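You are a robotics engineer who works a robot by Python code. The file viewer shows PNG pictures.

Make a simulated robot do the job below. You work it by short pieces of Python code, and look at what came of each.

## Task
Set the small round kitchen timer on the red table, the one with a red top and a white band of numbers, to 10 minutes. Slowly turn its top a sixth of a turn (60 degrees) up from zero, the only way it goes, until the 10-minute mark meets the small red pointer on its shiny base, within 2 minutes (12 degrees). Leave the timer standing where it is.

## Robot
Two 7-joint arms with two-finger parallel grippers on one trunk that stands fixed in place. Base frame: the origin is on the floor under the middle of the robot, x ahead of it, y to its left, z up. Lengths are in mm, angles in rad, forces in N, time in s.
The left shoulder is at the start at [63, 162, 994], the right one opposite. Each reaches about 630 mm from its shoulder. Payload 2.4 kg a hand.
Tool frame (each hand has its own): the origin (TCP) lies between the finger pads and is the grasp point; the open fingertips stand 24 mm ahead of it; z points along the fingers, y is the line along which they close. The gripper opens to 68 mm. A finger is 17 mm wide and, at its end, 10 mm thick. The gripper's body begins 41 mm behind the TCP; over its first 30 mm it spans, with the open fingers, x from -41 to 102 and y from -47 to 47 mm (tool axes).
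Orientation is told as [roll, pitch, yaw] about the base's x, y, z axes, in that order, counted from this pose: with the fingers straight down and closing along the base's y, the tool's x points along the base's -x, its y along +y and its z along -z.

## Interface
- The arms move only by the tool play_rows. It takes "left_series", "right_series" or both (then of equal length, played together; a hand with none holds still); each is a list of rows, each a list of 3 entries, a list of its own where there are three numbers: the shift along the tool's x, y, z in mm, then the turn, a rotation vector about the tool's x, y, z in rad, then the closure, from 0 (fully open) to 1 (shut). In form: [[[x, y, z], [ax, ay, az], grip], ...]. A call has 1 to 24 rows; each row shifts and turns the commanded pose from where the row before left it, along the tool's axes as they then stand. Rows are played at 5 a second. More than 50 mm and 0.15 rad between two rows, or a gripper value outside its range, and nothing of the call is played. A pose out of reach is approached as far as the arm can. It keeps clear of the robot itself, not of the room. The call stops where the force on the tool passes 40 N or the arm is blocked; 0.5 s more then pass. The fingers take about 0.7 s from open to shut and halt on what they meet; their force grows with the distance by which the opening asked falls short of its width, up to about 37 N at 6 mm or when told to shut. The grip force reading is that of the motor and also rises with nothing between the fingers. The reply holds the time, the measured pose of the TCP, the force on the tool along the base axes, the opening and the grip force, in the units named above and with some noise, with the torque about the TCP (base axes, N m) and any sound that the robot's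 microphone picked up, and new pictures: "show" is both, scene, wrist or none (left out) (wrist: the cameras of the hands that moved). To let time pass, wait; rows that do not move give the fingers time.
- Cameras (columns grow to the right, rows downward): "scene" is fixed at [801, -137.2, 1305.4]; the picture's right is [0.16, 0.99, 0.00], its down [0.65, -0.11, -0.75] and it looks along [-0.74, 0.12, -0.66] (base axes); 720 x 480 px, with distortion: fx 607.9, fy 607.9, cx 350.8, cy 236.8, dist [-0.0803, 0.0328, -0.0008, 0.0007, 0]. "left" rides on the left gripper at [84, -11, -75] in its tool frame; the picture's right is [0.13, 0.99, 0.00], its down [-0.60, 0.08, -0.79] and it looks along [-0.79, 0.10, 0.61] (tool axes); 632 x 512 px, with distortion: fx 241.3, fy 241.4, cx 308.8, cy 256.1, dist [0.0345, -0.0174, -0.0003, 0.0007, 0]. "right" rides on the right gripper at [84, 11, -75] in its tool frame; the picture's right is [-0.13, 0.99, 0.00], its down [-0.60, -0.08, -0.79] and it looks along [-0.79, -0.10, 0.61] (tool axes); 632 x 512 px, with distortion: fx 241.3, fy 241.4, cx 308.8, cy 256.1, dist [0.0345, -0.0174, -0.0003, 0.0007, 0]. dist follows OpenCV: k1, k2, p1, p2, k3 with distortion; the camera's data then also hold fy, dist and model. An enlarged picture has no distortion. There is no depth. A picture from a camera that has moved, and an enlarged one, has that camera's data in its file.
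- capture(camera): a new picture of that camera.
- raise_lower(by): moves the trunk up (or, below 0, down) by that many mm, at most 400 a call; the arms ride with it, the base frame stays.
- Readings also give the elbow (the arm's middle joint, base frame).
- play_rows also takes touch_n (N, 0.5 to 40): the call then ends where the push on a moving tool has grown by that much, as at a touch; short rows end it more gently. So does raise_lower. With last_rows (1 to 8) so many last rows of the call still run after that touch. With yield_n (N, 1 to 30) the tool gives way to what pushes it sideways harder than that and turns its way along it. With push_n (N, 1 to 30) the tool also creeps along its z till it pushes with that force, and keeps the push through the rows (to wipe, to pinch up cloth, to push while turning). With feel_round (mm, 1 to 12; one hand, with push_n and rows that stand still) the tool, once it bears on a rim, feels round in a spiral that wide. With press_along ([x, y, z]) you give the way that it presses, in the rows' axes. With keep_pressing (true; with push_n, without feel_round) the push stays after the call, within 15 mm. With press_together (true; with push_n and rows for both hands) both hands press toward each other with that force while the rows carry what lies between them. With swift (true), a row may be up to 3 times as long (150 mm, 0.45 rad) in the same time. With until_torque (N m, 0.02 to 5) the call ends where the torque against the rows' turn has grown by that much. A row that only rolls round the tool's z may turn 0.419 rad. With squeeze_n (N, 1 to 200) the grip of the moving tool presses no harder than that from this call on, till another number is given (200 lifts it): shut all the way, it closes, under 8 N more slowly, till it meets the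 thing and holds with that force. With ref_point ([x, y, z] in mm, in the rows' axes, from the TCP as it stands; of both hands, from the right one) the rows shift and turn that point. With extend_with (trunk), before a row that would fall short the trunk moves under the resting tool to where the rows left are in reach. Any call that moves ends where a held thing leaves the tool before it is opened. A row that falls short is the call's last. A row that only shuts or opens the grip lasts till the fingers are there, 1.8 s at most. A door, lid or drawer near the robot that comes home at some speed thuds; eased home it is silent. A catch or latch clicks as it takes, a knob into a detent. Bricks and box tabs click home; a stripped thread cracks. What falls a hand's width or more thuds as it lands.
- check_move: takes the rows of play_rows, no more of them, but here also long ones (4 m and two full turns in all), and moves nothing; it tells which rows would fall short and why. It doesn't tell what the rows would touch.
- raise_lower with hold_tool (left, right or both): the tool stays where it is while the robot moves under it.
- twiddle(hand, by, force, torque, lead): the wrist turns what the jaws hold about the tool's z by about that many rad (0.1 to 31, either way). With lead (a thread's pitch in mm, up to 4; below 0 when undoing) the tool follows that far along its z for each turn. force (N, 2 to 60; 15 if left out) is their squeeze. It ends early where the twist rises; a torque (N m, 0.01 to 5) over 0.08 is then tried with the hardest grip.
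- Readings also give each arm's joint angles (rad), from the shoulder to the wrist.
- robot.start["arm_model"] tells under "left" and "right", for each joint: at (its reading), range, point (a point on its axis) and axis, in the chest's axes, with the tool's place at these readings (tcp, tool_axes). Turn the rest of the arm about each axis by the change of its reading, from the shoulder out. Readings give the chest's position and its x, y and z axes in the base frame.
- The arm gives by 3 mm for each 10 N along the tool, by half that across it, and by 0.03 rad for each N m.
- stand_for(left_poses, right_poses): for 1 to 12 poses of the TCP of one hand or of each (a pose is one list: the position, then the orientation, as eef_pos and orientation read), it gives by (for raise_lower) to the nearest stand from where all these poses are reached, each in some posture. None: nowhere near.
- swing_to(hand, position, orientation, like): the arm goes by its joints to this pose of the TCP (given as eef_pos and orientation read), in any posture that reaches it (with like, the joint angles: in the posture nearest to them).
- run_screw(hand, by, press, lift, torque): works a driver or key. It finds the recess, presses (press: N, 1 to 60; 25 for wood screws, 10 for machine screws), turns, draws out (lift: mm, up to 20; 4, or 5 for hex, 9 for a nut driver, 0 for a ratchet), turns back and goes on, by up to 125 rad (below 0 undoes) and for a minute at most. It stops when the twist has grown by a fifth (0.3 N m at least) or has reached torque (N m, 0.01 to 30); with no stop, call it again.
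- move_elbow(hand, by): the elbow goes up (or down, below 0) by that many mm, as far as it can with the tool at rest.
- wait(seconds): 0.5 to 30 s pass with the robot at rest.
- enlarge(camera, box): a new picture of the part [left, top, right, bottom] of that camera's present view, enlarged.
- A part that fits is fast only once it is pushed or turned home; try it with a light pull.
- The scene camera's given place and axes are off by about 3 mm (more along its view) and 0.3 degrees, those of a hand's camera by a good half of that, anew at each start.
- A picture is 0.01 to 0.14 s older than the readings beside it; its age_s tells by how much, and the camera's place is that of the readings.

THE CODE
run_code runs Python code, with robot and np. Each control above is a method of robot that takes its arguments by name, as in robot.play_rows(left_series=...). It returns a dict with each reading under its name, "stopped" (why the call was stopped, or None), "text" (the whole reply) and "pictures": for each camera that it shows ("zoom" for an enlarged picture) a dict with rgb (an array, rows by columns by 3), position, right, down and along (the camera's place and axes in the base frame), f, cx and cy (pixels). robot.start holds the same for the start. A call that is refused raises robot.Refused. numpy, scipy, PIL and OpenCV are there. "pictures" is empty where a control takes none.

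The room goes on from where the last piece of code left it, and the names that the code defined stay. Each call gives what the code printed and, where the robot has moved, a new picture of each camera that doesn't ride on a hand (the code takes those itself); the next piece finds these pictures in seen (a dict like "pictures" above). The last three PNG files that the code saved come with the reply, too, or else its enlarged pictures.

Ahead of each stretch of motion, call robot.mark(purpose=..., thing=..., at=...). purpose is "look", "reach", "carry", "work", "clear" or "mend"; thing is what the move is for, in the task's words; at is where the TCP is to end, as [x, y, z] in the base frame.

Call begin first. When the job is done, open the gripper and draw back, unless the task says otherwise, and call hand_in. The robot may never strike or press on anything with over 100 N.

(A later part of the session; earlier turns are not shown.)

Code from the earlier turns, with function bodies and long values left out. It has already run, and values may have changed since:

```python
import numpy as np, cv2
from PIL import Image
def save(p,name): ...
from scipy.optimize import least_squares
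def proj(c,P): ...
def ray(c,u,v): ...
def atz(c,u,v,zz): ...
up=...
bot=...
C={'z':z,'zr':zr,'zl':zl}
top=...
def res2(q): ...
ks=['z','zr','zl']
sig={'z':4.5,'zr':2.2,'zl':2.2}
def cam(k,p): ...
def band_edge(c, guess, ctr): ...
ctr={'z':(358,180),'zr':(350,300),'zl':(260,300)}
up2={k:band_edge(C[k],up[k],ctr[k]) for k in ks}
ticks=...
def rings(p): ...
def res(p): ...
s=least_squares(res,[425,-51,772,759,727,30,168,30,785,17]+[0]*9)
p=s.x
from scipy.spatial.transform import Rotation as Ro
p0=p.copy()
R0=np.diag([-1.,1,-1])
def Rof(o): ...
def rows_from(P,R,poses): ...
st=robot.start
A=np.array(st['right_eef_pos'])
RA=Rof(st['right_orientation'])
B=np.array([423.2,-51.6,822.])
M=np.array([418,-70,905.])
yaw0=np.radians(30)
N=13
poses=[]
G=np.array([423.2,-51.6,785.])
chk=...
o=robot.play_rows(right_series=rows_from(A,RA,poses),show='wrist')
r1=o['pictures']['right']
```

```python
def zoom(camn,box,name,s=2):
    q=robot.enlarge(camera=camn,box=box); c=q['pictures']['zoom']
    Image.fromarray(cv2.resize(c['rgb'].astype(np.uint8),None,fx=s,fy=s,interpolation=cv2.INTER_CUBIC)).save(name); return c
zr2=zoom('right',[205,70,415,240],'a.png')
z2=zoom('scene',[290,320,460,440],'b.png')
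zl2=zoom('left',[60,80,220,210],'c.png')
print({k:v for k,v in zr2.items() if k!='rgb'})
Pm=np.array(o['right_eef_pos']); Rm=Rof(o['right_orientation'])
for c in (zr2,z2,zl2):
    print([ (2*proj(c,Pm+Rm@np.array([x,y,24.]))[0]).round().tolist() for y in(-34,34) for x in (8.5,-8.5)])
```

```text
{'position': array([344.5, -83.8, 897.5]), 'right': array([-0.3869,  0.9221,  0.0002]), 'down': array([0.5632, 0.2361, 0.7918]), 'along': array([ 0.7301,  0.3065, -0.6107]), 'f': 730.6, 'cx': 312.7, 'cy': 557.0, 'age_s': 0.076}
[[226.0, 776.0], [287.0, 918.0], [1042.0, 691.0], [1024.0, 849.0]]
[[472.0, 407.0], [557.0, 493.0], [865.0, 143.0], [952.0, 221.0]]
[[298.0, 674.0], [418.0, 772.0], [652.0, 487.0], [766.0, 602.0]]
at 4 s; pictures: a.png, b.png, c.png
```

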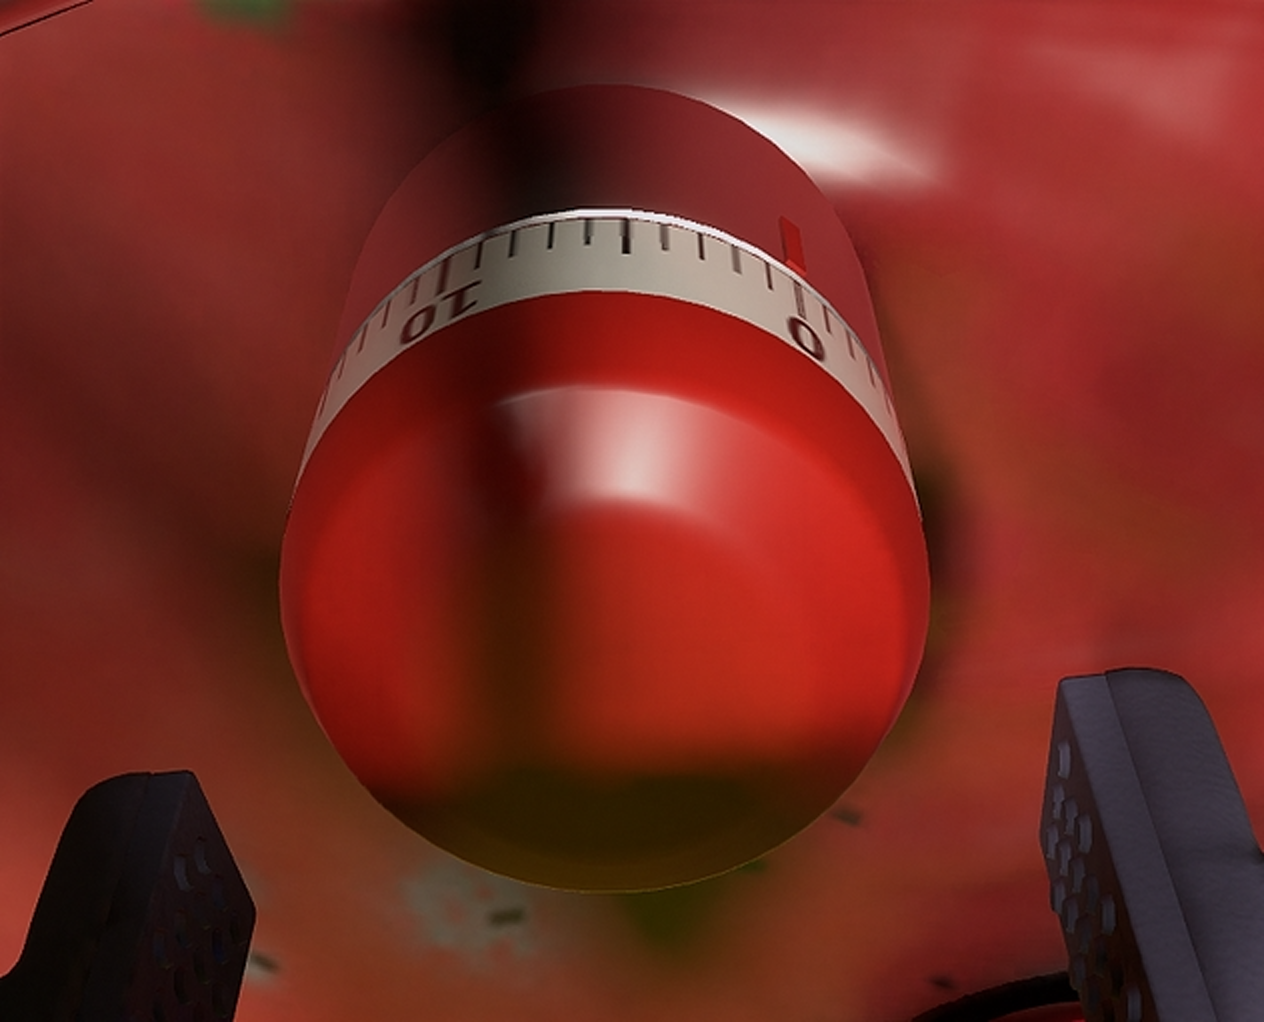

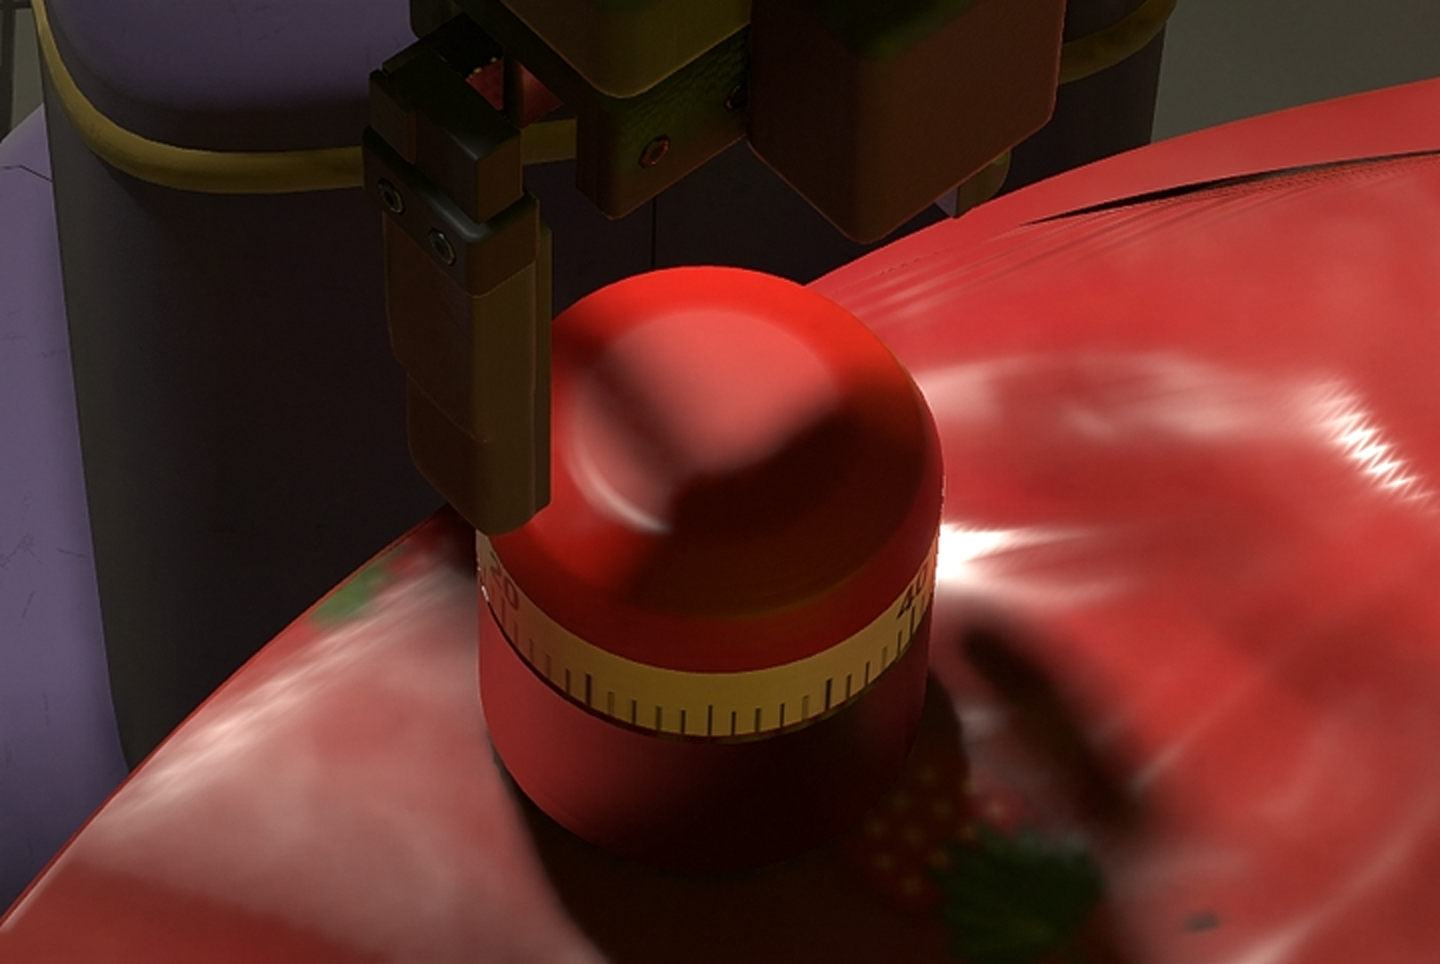

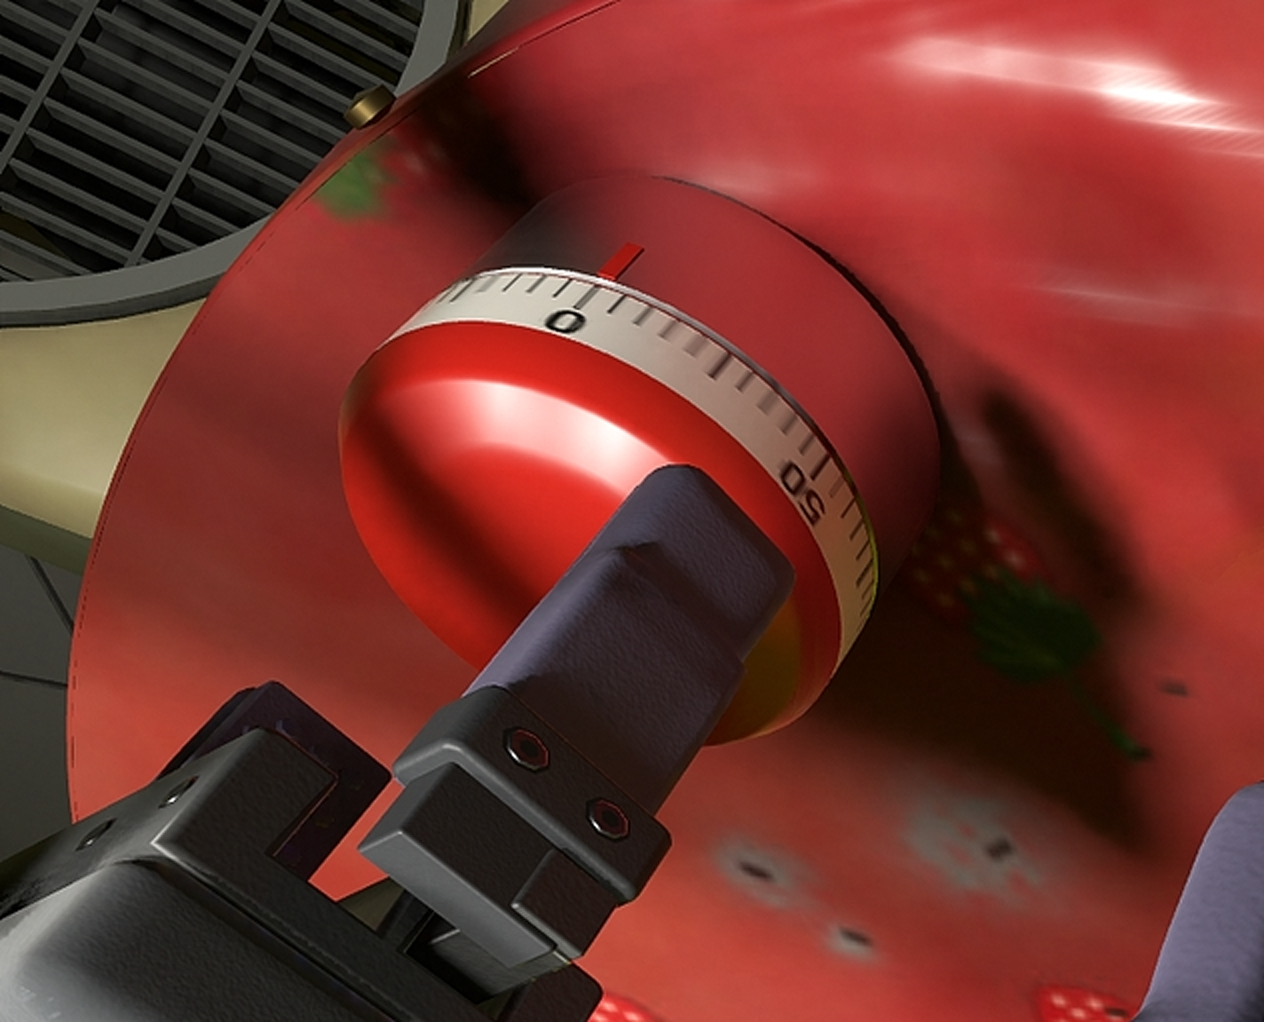

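```python
tk={0:(799,282),5:(625,219),10:(447,260),15:(325,398)}
tk.pop(15)
g=[(320,445),(360,390),(420,342),(480,311),(540,295),(600,290),(660,295),(720,311),(780,342),(840,392),(880,440)]
e2=band_edge(zr2,[(u/2,v/2) for u,v in g],(303,280))
fing=[((191,771),(8.5,-1)),((256,914),(-8.5,-1)),((1059,679),(8.5,1)),((1040,841),(-8.5,1))]
def res3(q):
    p=q[:19]; out=res(p)
    off=Rm@RA.T@p[13:16]+q[21:24]
    c=dict(zr2); c['position']=c['position']+off
    for u,v in e2:
        P=atz(c,u,v,p[2]); out.append((np.hypot(P[0]-p[0],P[1]-p[1])-p[5])/0.12)
    for m,uv in tk.items():
        a=np.radians(p[6]+6*m)
        out+=list((proj(c,[p[0]+p[5]*np.cos(a),p[1]+p[5]*np.sin(a),p[3]])[0]-(np.array(uv)/2-.25))/1.0)
    for uv,(x,y) in fing:
        out+=list((proj(c,Pm+Rm@np.array([x,y*q[19],q[20]]))[0]-np.array(uv)/2)/2)
    out+=[(q[19]-35)/1.5,(q[20]-24)/0.7]+list(q[21:24]/1.0)
    return out
s=least_squares(res3,list(p0)+[35,24,0,0,0]); q=s.x; print(q.round(1)); print(np.round(s.fun[-30:],1))
print(np.sqrt(np.diag(np.linalg.inv(s.jac.T@s.jac))).round(1))
print('tool frame',Rm.T@(np.array([q[0],q[1],q[3]])-Pm))
oo=robot.capture(camera='right'); print(oo['text'])
```

```text
[423.6 -51.9 772.7 759.  725.8  31.1 169.1  31.2 783.4  18.6  -5.4  -0.1
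  -1.1   1.1  -0.7  -1.8   1.8   0.4   0.9  35.6  23.9   0.    1.5   0.8]
[-0.1 -0.1  0.  -0.   0.2 -0.1  0.1 -0.3 -0.4 -0.6 -0.6 -0.8  1.   0.2
  0.8 -0.8  0.2 -0.1 -0.2  0.2  0.2  0.2 -0.1 -0.2 -0.1  0.4 -0.2  0.
  1.5  0.8]
[1.  0.4 1.5 1.6 2.1 0.1 0.1 0.7 1.6 0.3 2.5 0.4 2.2 0.8 0.6 1.1 0.8 1.2
 1.2 0.4 0.7 0.4 0.6 0.7]
tool frame [-0.24561908 -1.99919341 63.8776467 ]
taken
at 4 s; pictures: none, as the robot has not moved
```

```python
robot.mark(purpose='reach',thing='kitchen timer top',at=[423.6,-51.9,785.5])
rows=[[[-0.1,-0.7,4],[0,0,0],0],[[-0.1,-1.0,7],[0,0,0],0],[[0,0,8],[0,0,0],0],[[0,0,8],[0,0,0],0],[[0,0,6.5],[0,0,0],0],[[0,0,3.5],[0,0,0],0]]
o=robot.play_rows(right_series=rows,touch_n=5); print(o['text'])
zr3=zoom('right',[195,95,425,280],'a.png')
z3=zoom('scene',[290,320,460,440],'b.png',1)
zl3=zoom('left',[60,80,220,210],'c.png')
```

```text
t: 5.5
left_eef_pos: [337.5, 132.3, 958.8]
left_orientation: [0.001, 0.0, 0.0]
left_ft_force: [-0.5, 1.2, 0.0]
left_torque: [-0.01, -0.04, -0.01]
left_gripper_width: 67.9
left_grasp_force: 0.1
left_joint angles: [1.862, 0.773, -1.131, 1.96, 1.862, -2.012, 1.269]
left_elbow: [247.9, 310.0, 1027.1]
right_eef_pos: [423.0, -52.0, 785.4]
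right_orientation: [-0.001, 0.003, 0.524]
right_ft_force: [-0.4, 0.3, 0.0]
right_torque: [0.02, -0.01, -0.01]
right_gripper_width: 67.9
right_grasp_force: 0.1
right_joint angles: [1.641, 0.417, -1.578, 1.499, 1.473, -1.511, 0.559]
right_elbow: [290.4, -234.4, 969.0]
right joints allow a turn about the tool's z of: [2.443, -3.491]
trunk travel left (down, up): [-210.0, 639.0]
chest position: [50.1, 1.2, 997.5]
chest axes: [[0.9832, -0.0001, -0.1826], [0.0, 1.0, -0.0006], [0.1826, 0.0006, 0.9832]]
at 6 s; pictures: scene, a.png, b.png, c.png
```

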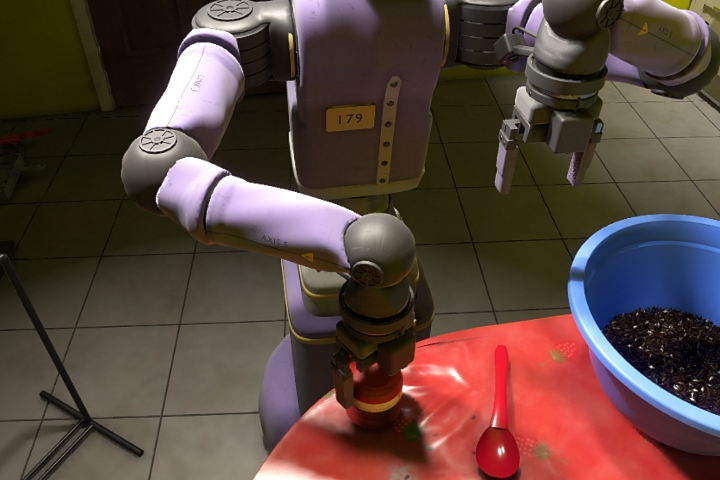

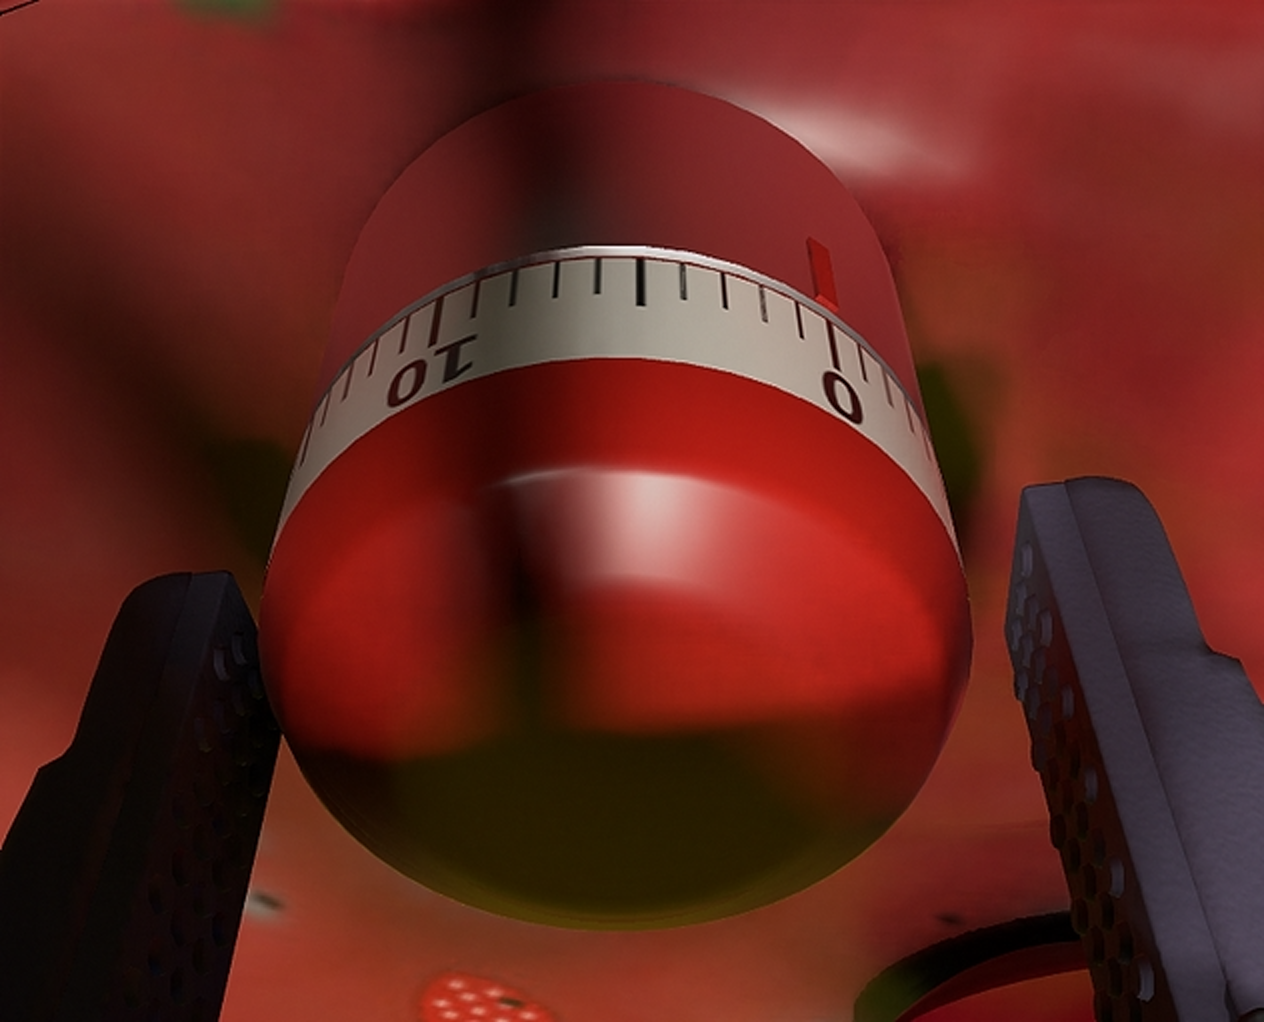

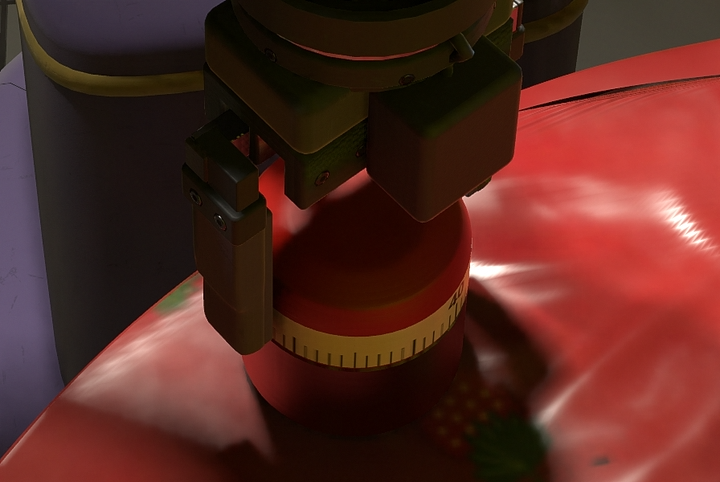

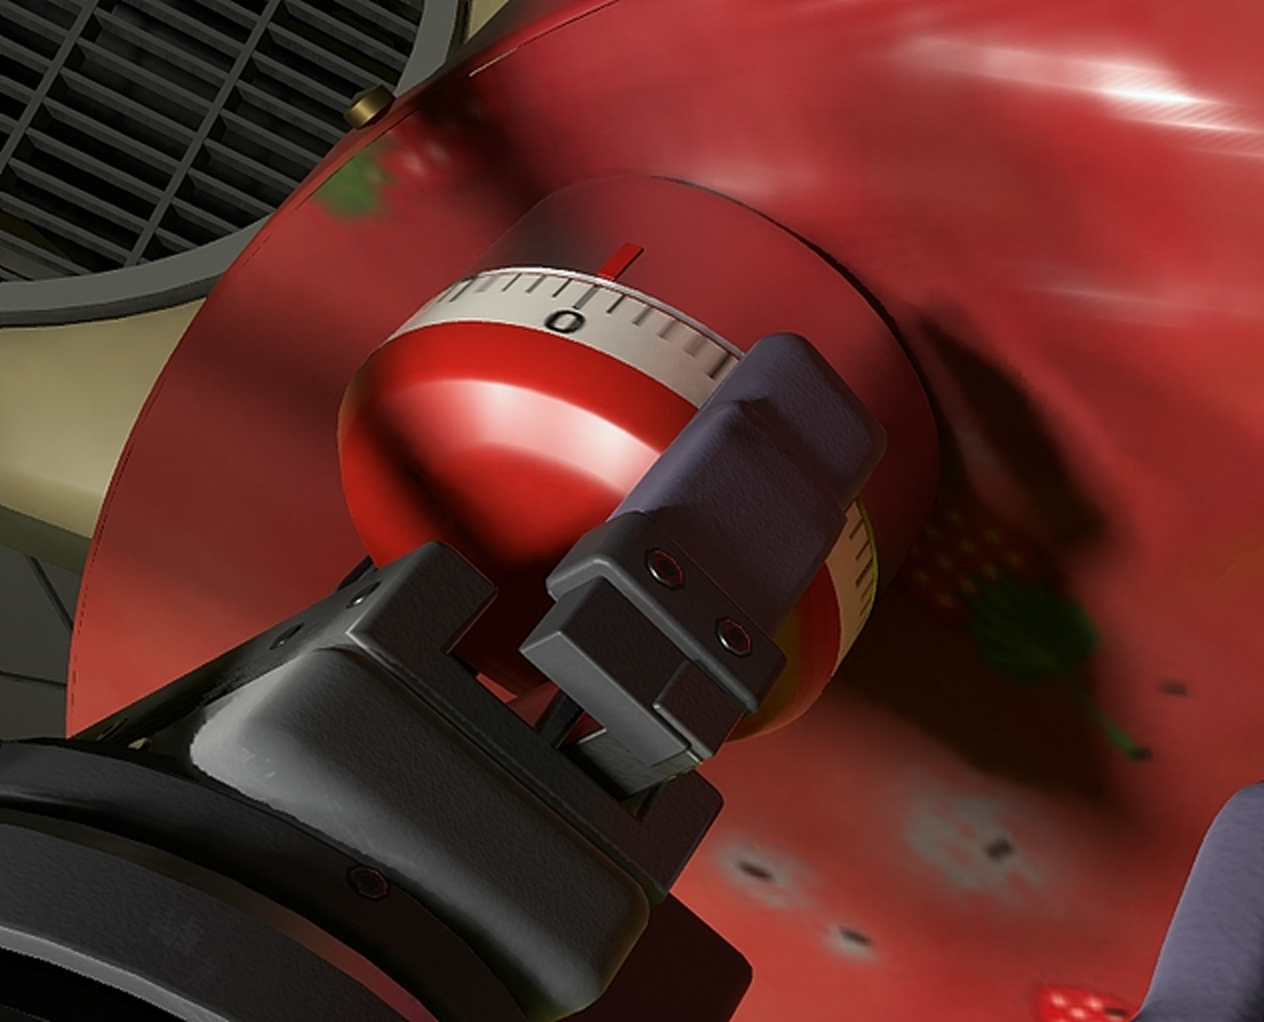

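```python
Pm3=np.array(o['right_eef_pos']); Rm3=Rof(o['right_orientation'])
offT=Rm.T@(Rm@RA.T@q[13:16]+q[21:24])
c=dict(zr3); c['position']=c['position']+Rm3@offT
g=[(300,502),(350,445),(420,402),(500,371),(560,360),(620,357),(690,363),(760,385),(830,423),(900,485),(940,535)]
e3=band_edge(zr3,[(u/2,v/2) for u,v in g],(308,310)); tk3={0:(831,322),5:(641,258),10:(440,300)}
def res4(w):
    out=[(np.hypot(*(atz(c,u,v,w[2]+q[2]-q[3])[:2]-w[:2]))-q[5])/.12 for u,v in e3]
    for m,uv in tk3.items():
        a=np.radians(w[3]+6*m); out+=list(proj(c,[w[0]+q[5]*np.cos(a),w[1]+q[5]*np.sin(a),w[2]])[0]-(np.array(uv)/2-.25))
    return out
s=least_squares(res4,[423,-52,759,169]); d=Rm3.T@(s.x[:3]-Pm3); print(s.x,np.round(s.fun,1),d)
if np.hypot(*d[:2])<1.3 and 25.3<d[2]<29:
    robot.mark(purpose='reach',thing='kitchen timer top',at=Pm3.tolist())
    o=robot.play_rows(right_series=[[[0,0,0],[0,0,0],1]],squeeze_n=18); print(o['text'])
    zr4=zoom('right',[195,95,425,280],'a.png')
    zl4=zoom('left',[60,80,220,210],'c.png')
```

```text
[423.82907577 -52.1306951  758.55074211 168.85502103] [-0.1 -0.1 -0.1 -0.  -0.1  0.  -0.  -0.5 -0.2 -0.4 -0.4 -0.5  1.1 -0.3
  1.3  0.  -0.3] [-0.73298605 -0.50113754 26.8476943 ]
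t: 6.5
left_eef_pos: [337.4, 132.2, 958.8]
left_orientation: [0.001, 0.0, 0.0]
left_ft_force: [-0.3, 0.6, 0.2]
left_mean force: [-0.18, 0.2, 0.16]
left_torque: [-0.02, -0.01, 0.02]
left_gripper_width: 67.9
left_grasp_force: 0.1
left_joint angles: [1.862, 0.773, -1.131, 1.958, 1.861, -2.012, 1.267]
left_elbow: [248.4, 309.9, 1025.6]
right_eef_pos: [422.6, -51.9, 785.6]
right_orientation: [-0.001, 0.005, 0.526]
right_ft_force: [-1.6, 0.4, 1.4]
right_mean force: [-0.31, -0.2, 0.96]
right_torque: [-0.01, -0.05, 0.02]
right_gripper_width: 61.1
right_grasp_force: 17.7
right_joint angles: [1.641, 0.415, -1.576, 1.496, 1.473, -1.513, 0.559]
right_elbow: [290.4, -234.4, 969.0]
right joints allow a turn about the tool's z of: [2.443, -3.491]
trunk travel left (down, up): [-210.0, 639.0]
chest position: [49.6, 1.1, 997.5]
chest axes: [[0.9833, -0.0001, -0.1821], [0.0, 1.0, -0.0005], [0.1821, 0.0005, 0.9833]]
at 7 s; pictures: scene, a.png, c.png
```

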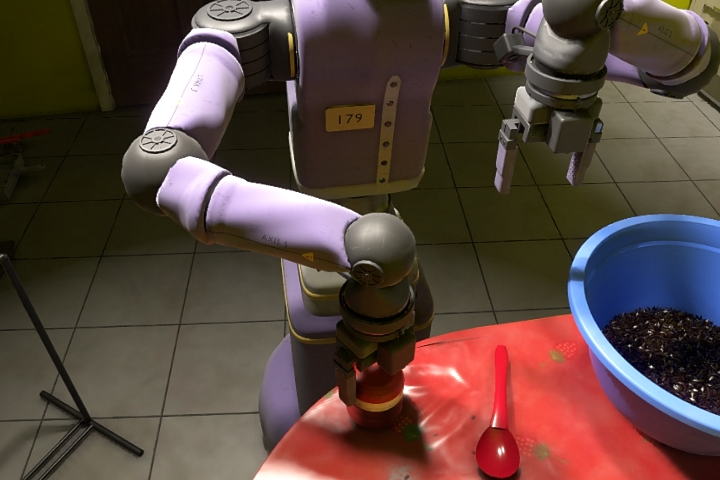

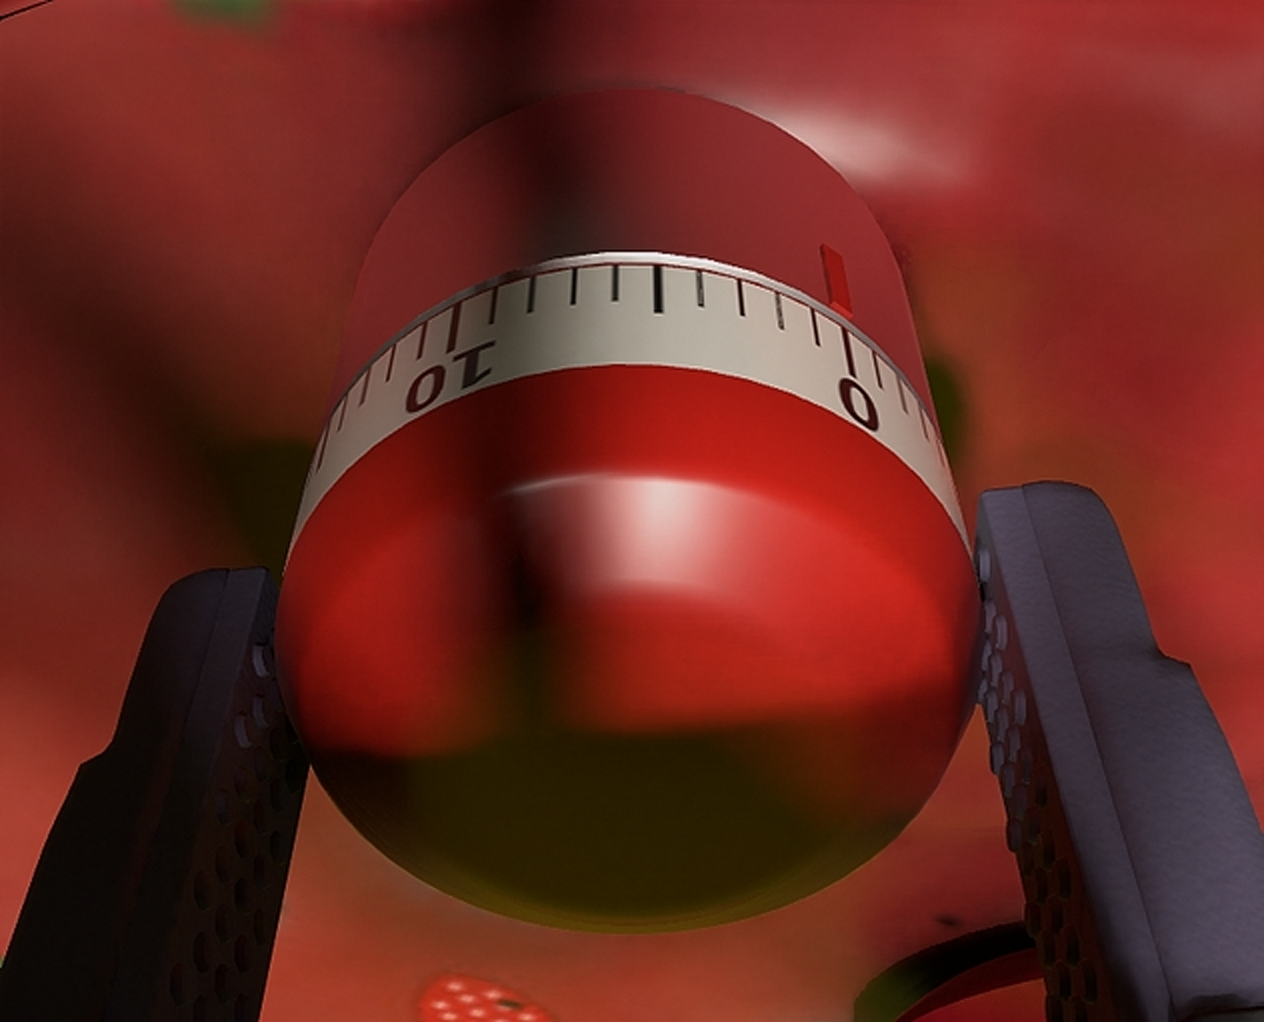

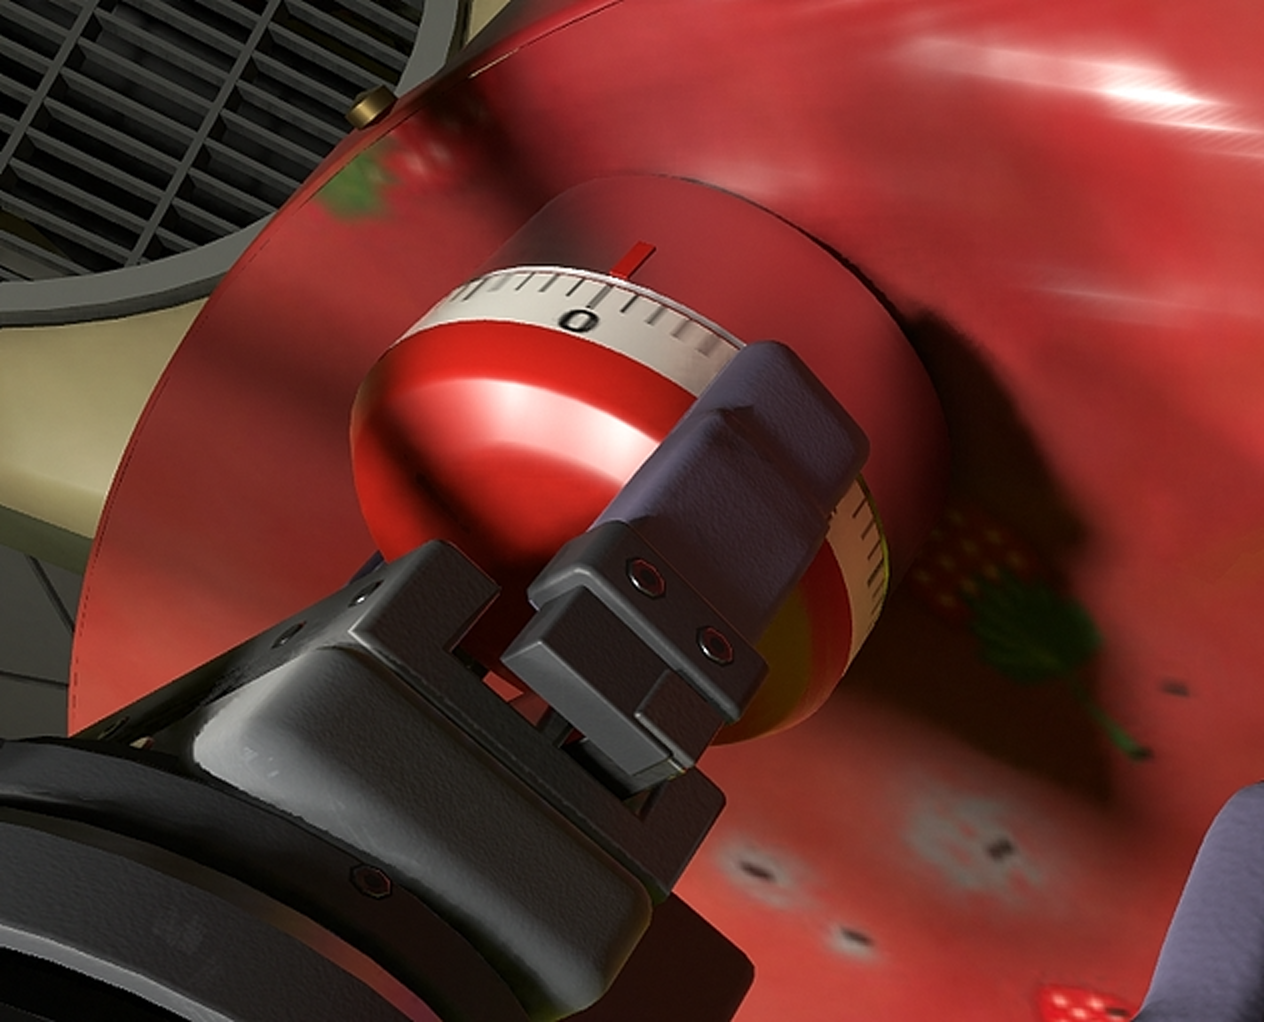

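```python
robot.mark(purpose='work',thing='kitchen timer top',at=[423,-52,785])
rows=[[[0,0,0],[0,0,np.radians(a)],1] for a in (0.5,1.5,3,3,3,3,3,3)]
o=robot.play_rows(right_series=rows,push_n=5,keep_pressing=True); print(o['text'])
zr5=zoom('right',[195,95,425,280],'a.png')
zl5=zoom('left',[60,80,220,210],'c.png')
```

```text
t: 8.5
left_eef_pos: [337.3, 132.4, 958.8]
left_orientation: [0.001, 0.0, 0.0]
left_ft_force: [0.5, 0.6, 0.6]
left_torque: [-0.01, 0.01, 0.03]
left_gripper_width: 67.9
left_grasp_force: 0.0
left_joint angles: [1.862, 0.773, -1.133, 1.957, 1.859, -2.012, 1.267]
left_elbow: [248.4, 309.9, 1025.6]
right_eef_pos: [421.5, -51.2, 785.4]
right_orientation: [0.0, -0.002, 0.174]
right_ft_force: [-1.2, 0.7, 5.6]
right_still pressing with: 5
right_torque: [0.0, -0.05, 0.0]
right_gripper_width: 61.1
right_grasp_force: 18.0
right_joint angles: [1.625, 0.415, -1.555, 1.497, 1.456, -1.525, 0.909]
right_elbow: [292.5, -234.5, 964.3]
right joints allow a turn about the tool's z of: [2.094, -3.84]
trunk travel left (down, up): [-210.0, 639.0]
chest position: [49.0, 0.6, 997.5]
chest axes: [[0.9834, -0.0002, -0.1816], [0.0, 1.0, -0.0008], [0.1816, 0.0007, 0.9834]]
at 9 s; pictures: scene, a.png, c.png
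```

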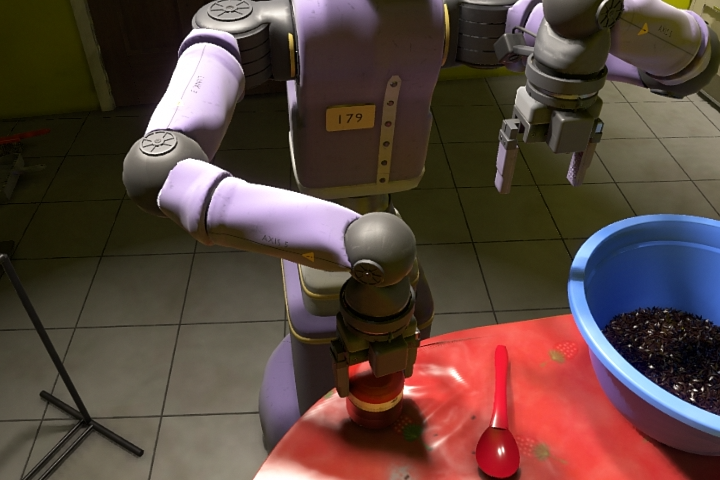

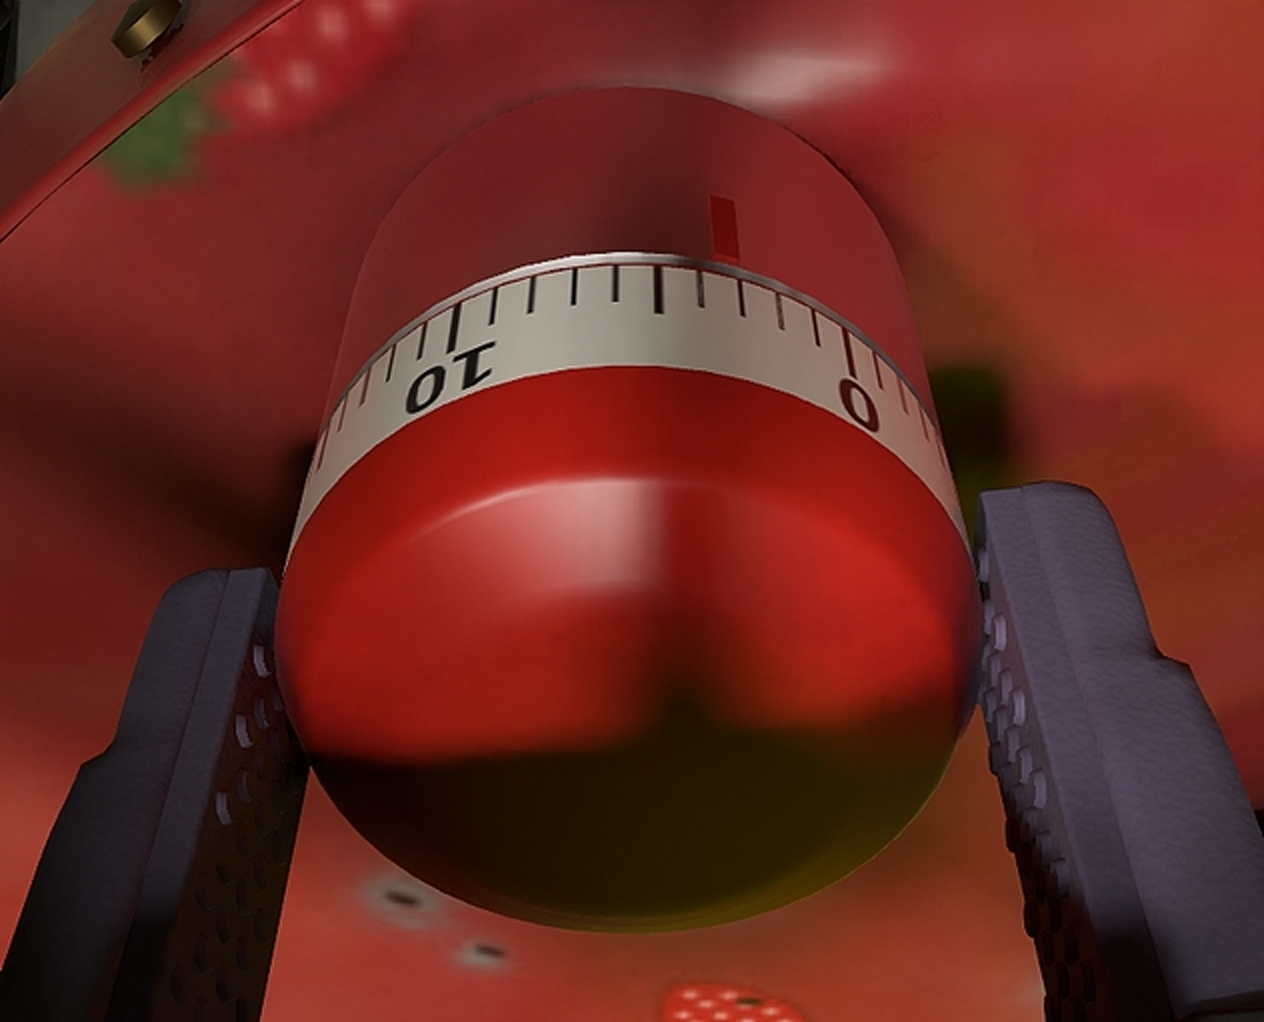

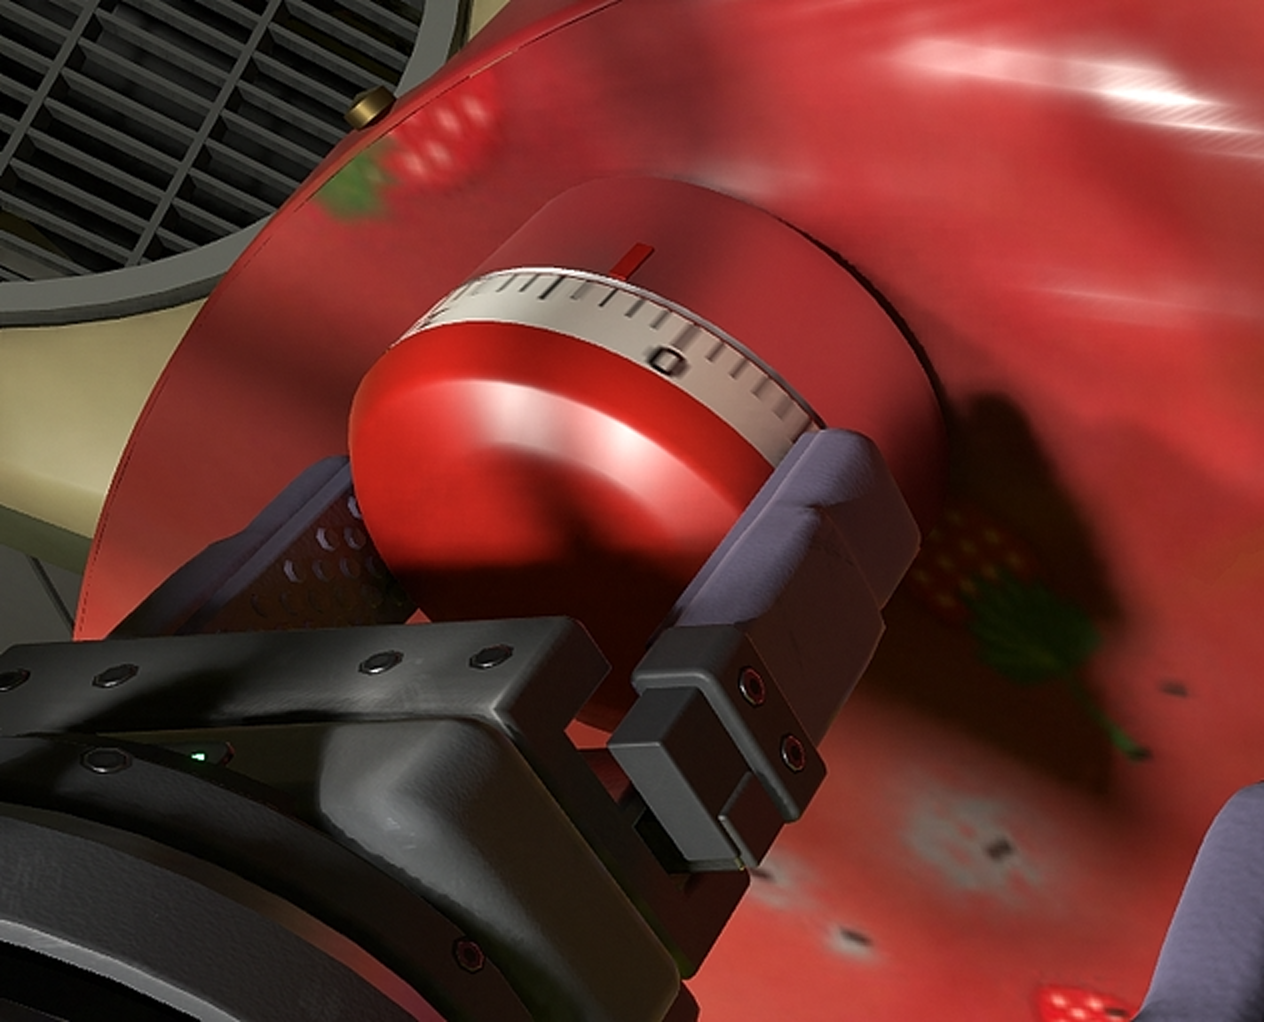

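```python
rows=[[[0,0,0],[0,0,np.radians(a)],1] for a in [2]+[3]*12+[2]]
o=robot.play_rows(right_series=rows,push_n=5); print(o['text'])
zr6=zoom('right',[195,95,425,280],'a.png')
```

```text
t: 11.7
left_eef_pos: [337.0, 132.4, 959.0]
left_orientation: [0.001, 0.0, 0.0]
left_ft_force: [0.2, -0.8, 0.0]
left_torque: [0.03, -0.02, -0.01]
left_gripper_width: 67.9
left_grasp_force: 0.2
left_joint angles: [1.862, 0.773, -1.131, 1.958, 1.861, -2.012, 1.269]
left_elbow: [248.4, 309.9, 1025.6]
right_eef_pos: [421.9, -51.5, 785.4]
right_orientation: [-0.001, -0.001, -0.521]
right_ft_force: [-0.7, 1.6, 4.4]
right_torque: [-0.03, 0.0, 0.03]
right_gripper_width: 61.1
right_grasp_force: 17.3
right_joint angles: [1.59, 0.414, -1.504, 1.497, 1.421, -1.56, 1.602]
right_elbow: [289.0, -232.6, 960.7]
right joints allow a turn about the tool's z of: [1.396, -4.538]
trunk travel left (down, up): [-210.0, 639.0]
chest position: [49.1, 0.6, 997.4]
chest axes: [[0.9833, -0.0001, -0.1818], [0.0, 1.0, -0.0007], [0.1818, 0.0007, 0.9833]]
at 12 s; pictures: scene, a.png
```

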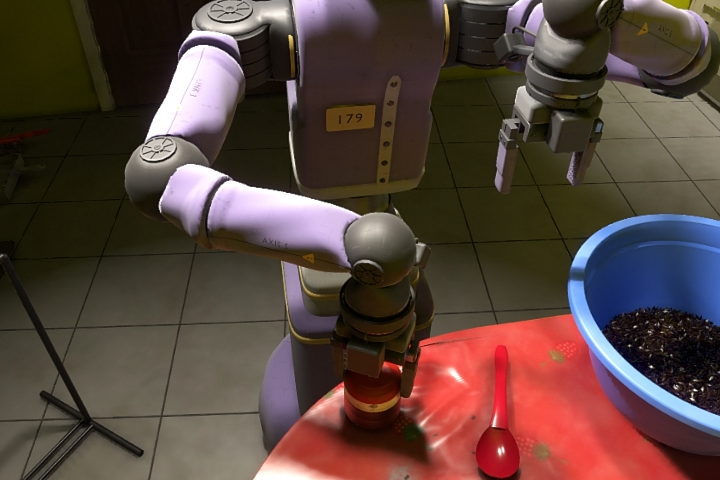

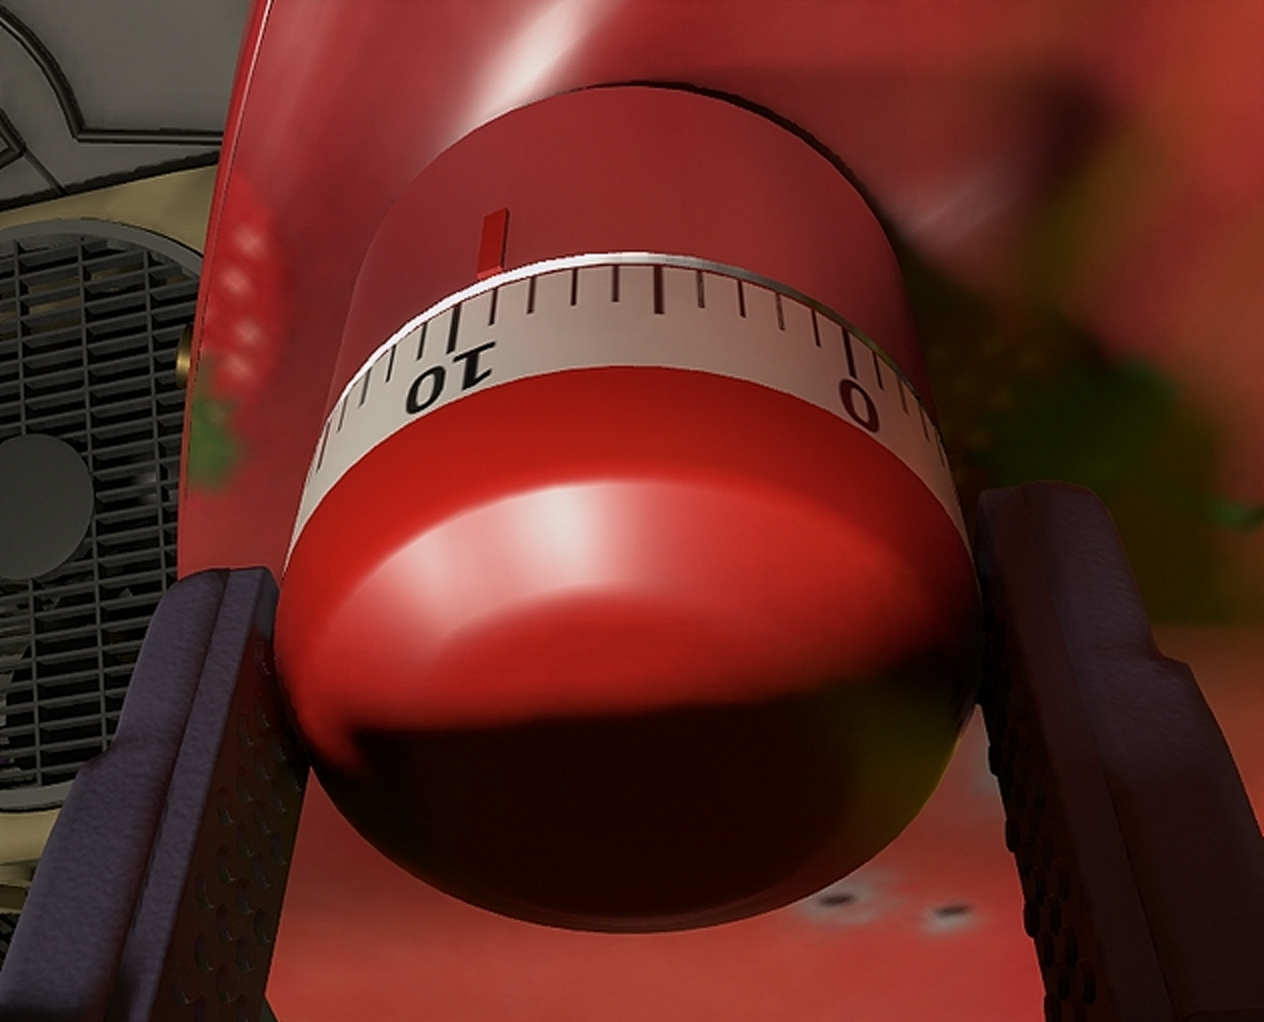

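```python
rows=[[[0,0,0],[0,0,np.radians(a)],1] for a in (0.7,1.6,1.8,1.4)]
o=robot.play_rows(right_series=rows,push_n=7); print(o['text'])
zr7=zoom('right',[195,95,425,280],'a.png')
```

```text
t: 13.0
left_eef_pos: [337.8, 132.3, 958.7]
left_orientation: [0.001, 0.0, 0.0]
left_ft_force: [-1.3, -0.8, -1.0]
left_torque: [0.0, -0.01, 0.0]
left_gripper_width: 67.9
left_grasp_force: 0.0
left_joint angles: [1.862, 0.773, -1.133, 1.957, 1.861, -2.012, 1.267]
left_elbow: [248.4, 309.9, 1025.6]
right_eef_pos: [422.0, -51.3, 785.4]
right_orientation: [-0.001, -0.004, -0.616]
right_ft_force: [1.8, 0.3, 5.3]
right_torque: [0.01, -0.07, 0.01]
right_gripper_width: 61.1
right_grasp_force: 17.9
right_joint angles: [1.587, 0.414, -1.497, 1.499, 1.414, -1.566, 1.698]
right_elbow: [290.1, -233.4, 956.9]
right joints allow a turn about the tool's z of: [1.396, -4.538]
trunk travel left (down, up): [-210.0, 639.0]
chest position: [48.8, 1.0, 997.5]
chest axes: [[0.9833, -0.0001, -0.1822], [0.0, 1.0, -0.0007], [0.1822, 0.0007, 0.9833]]
at 13 s; pictures: scene, a.png
```

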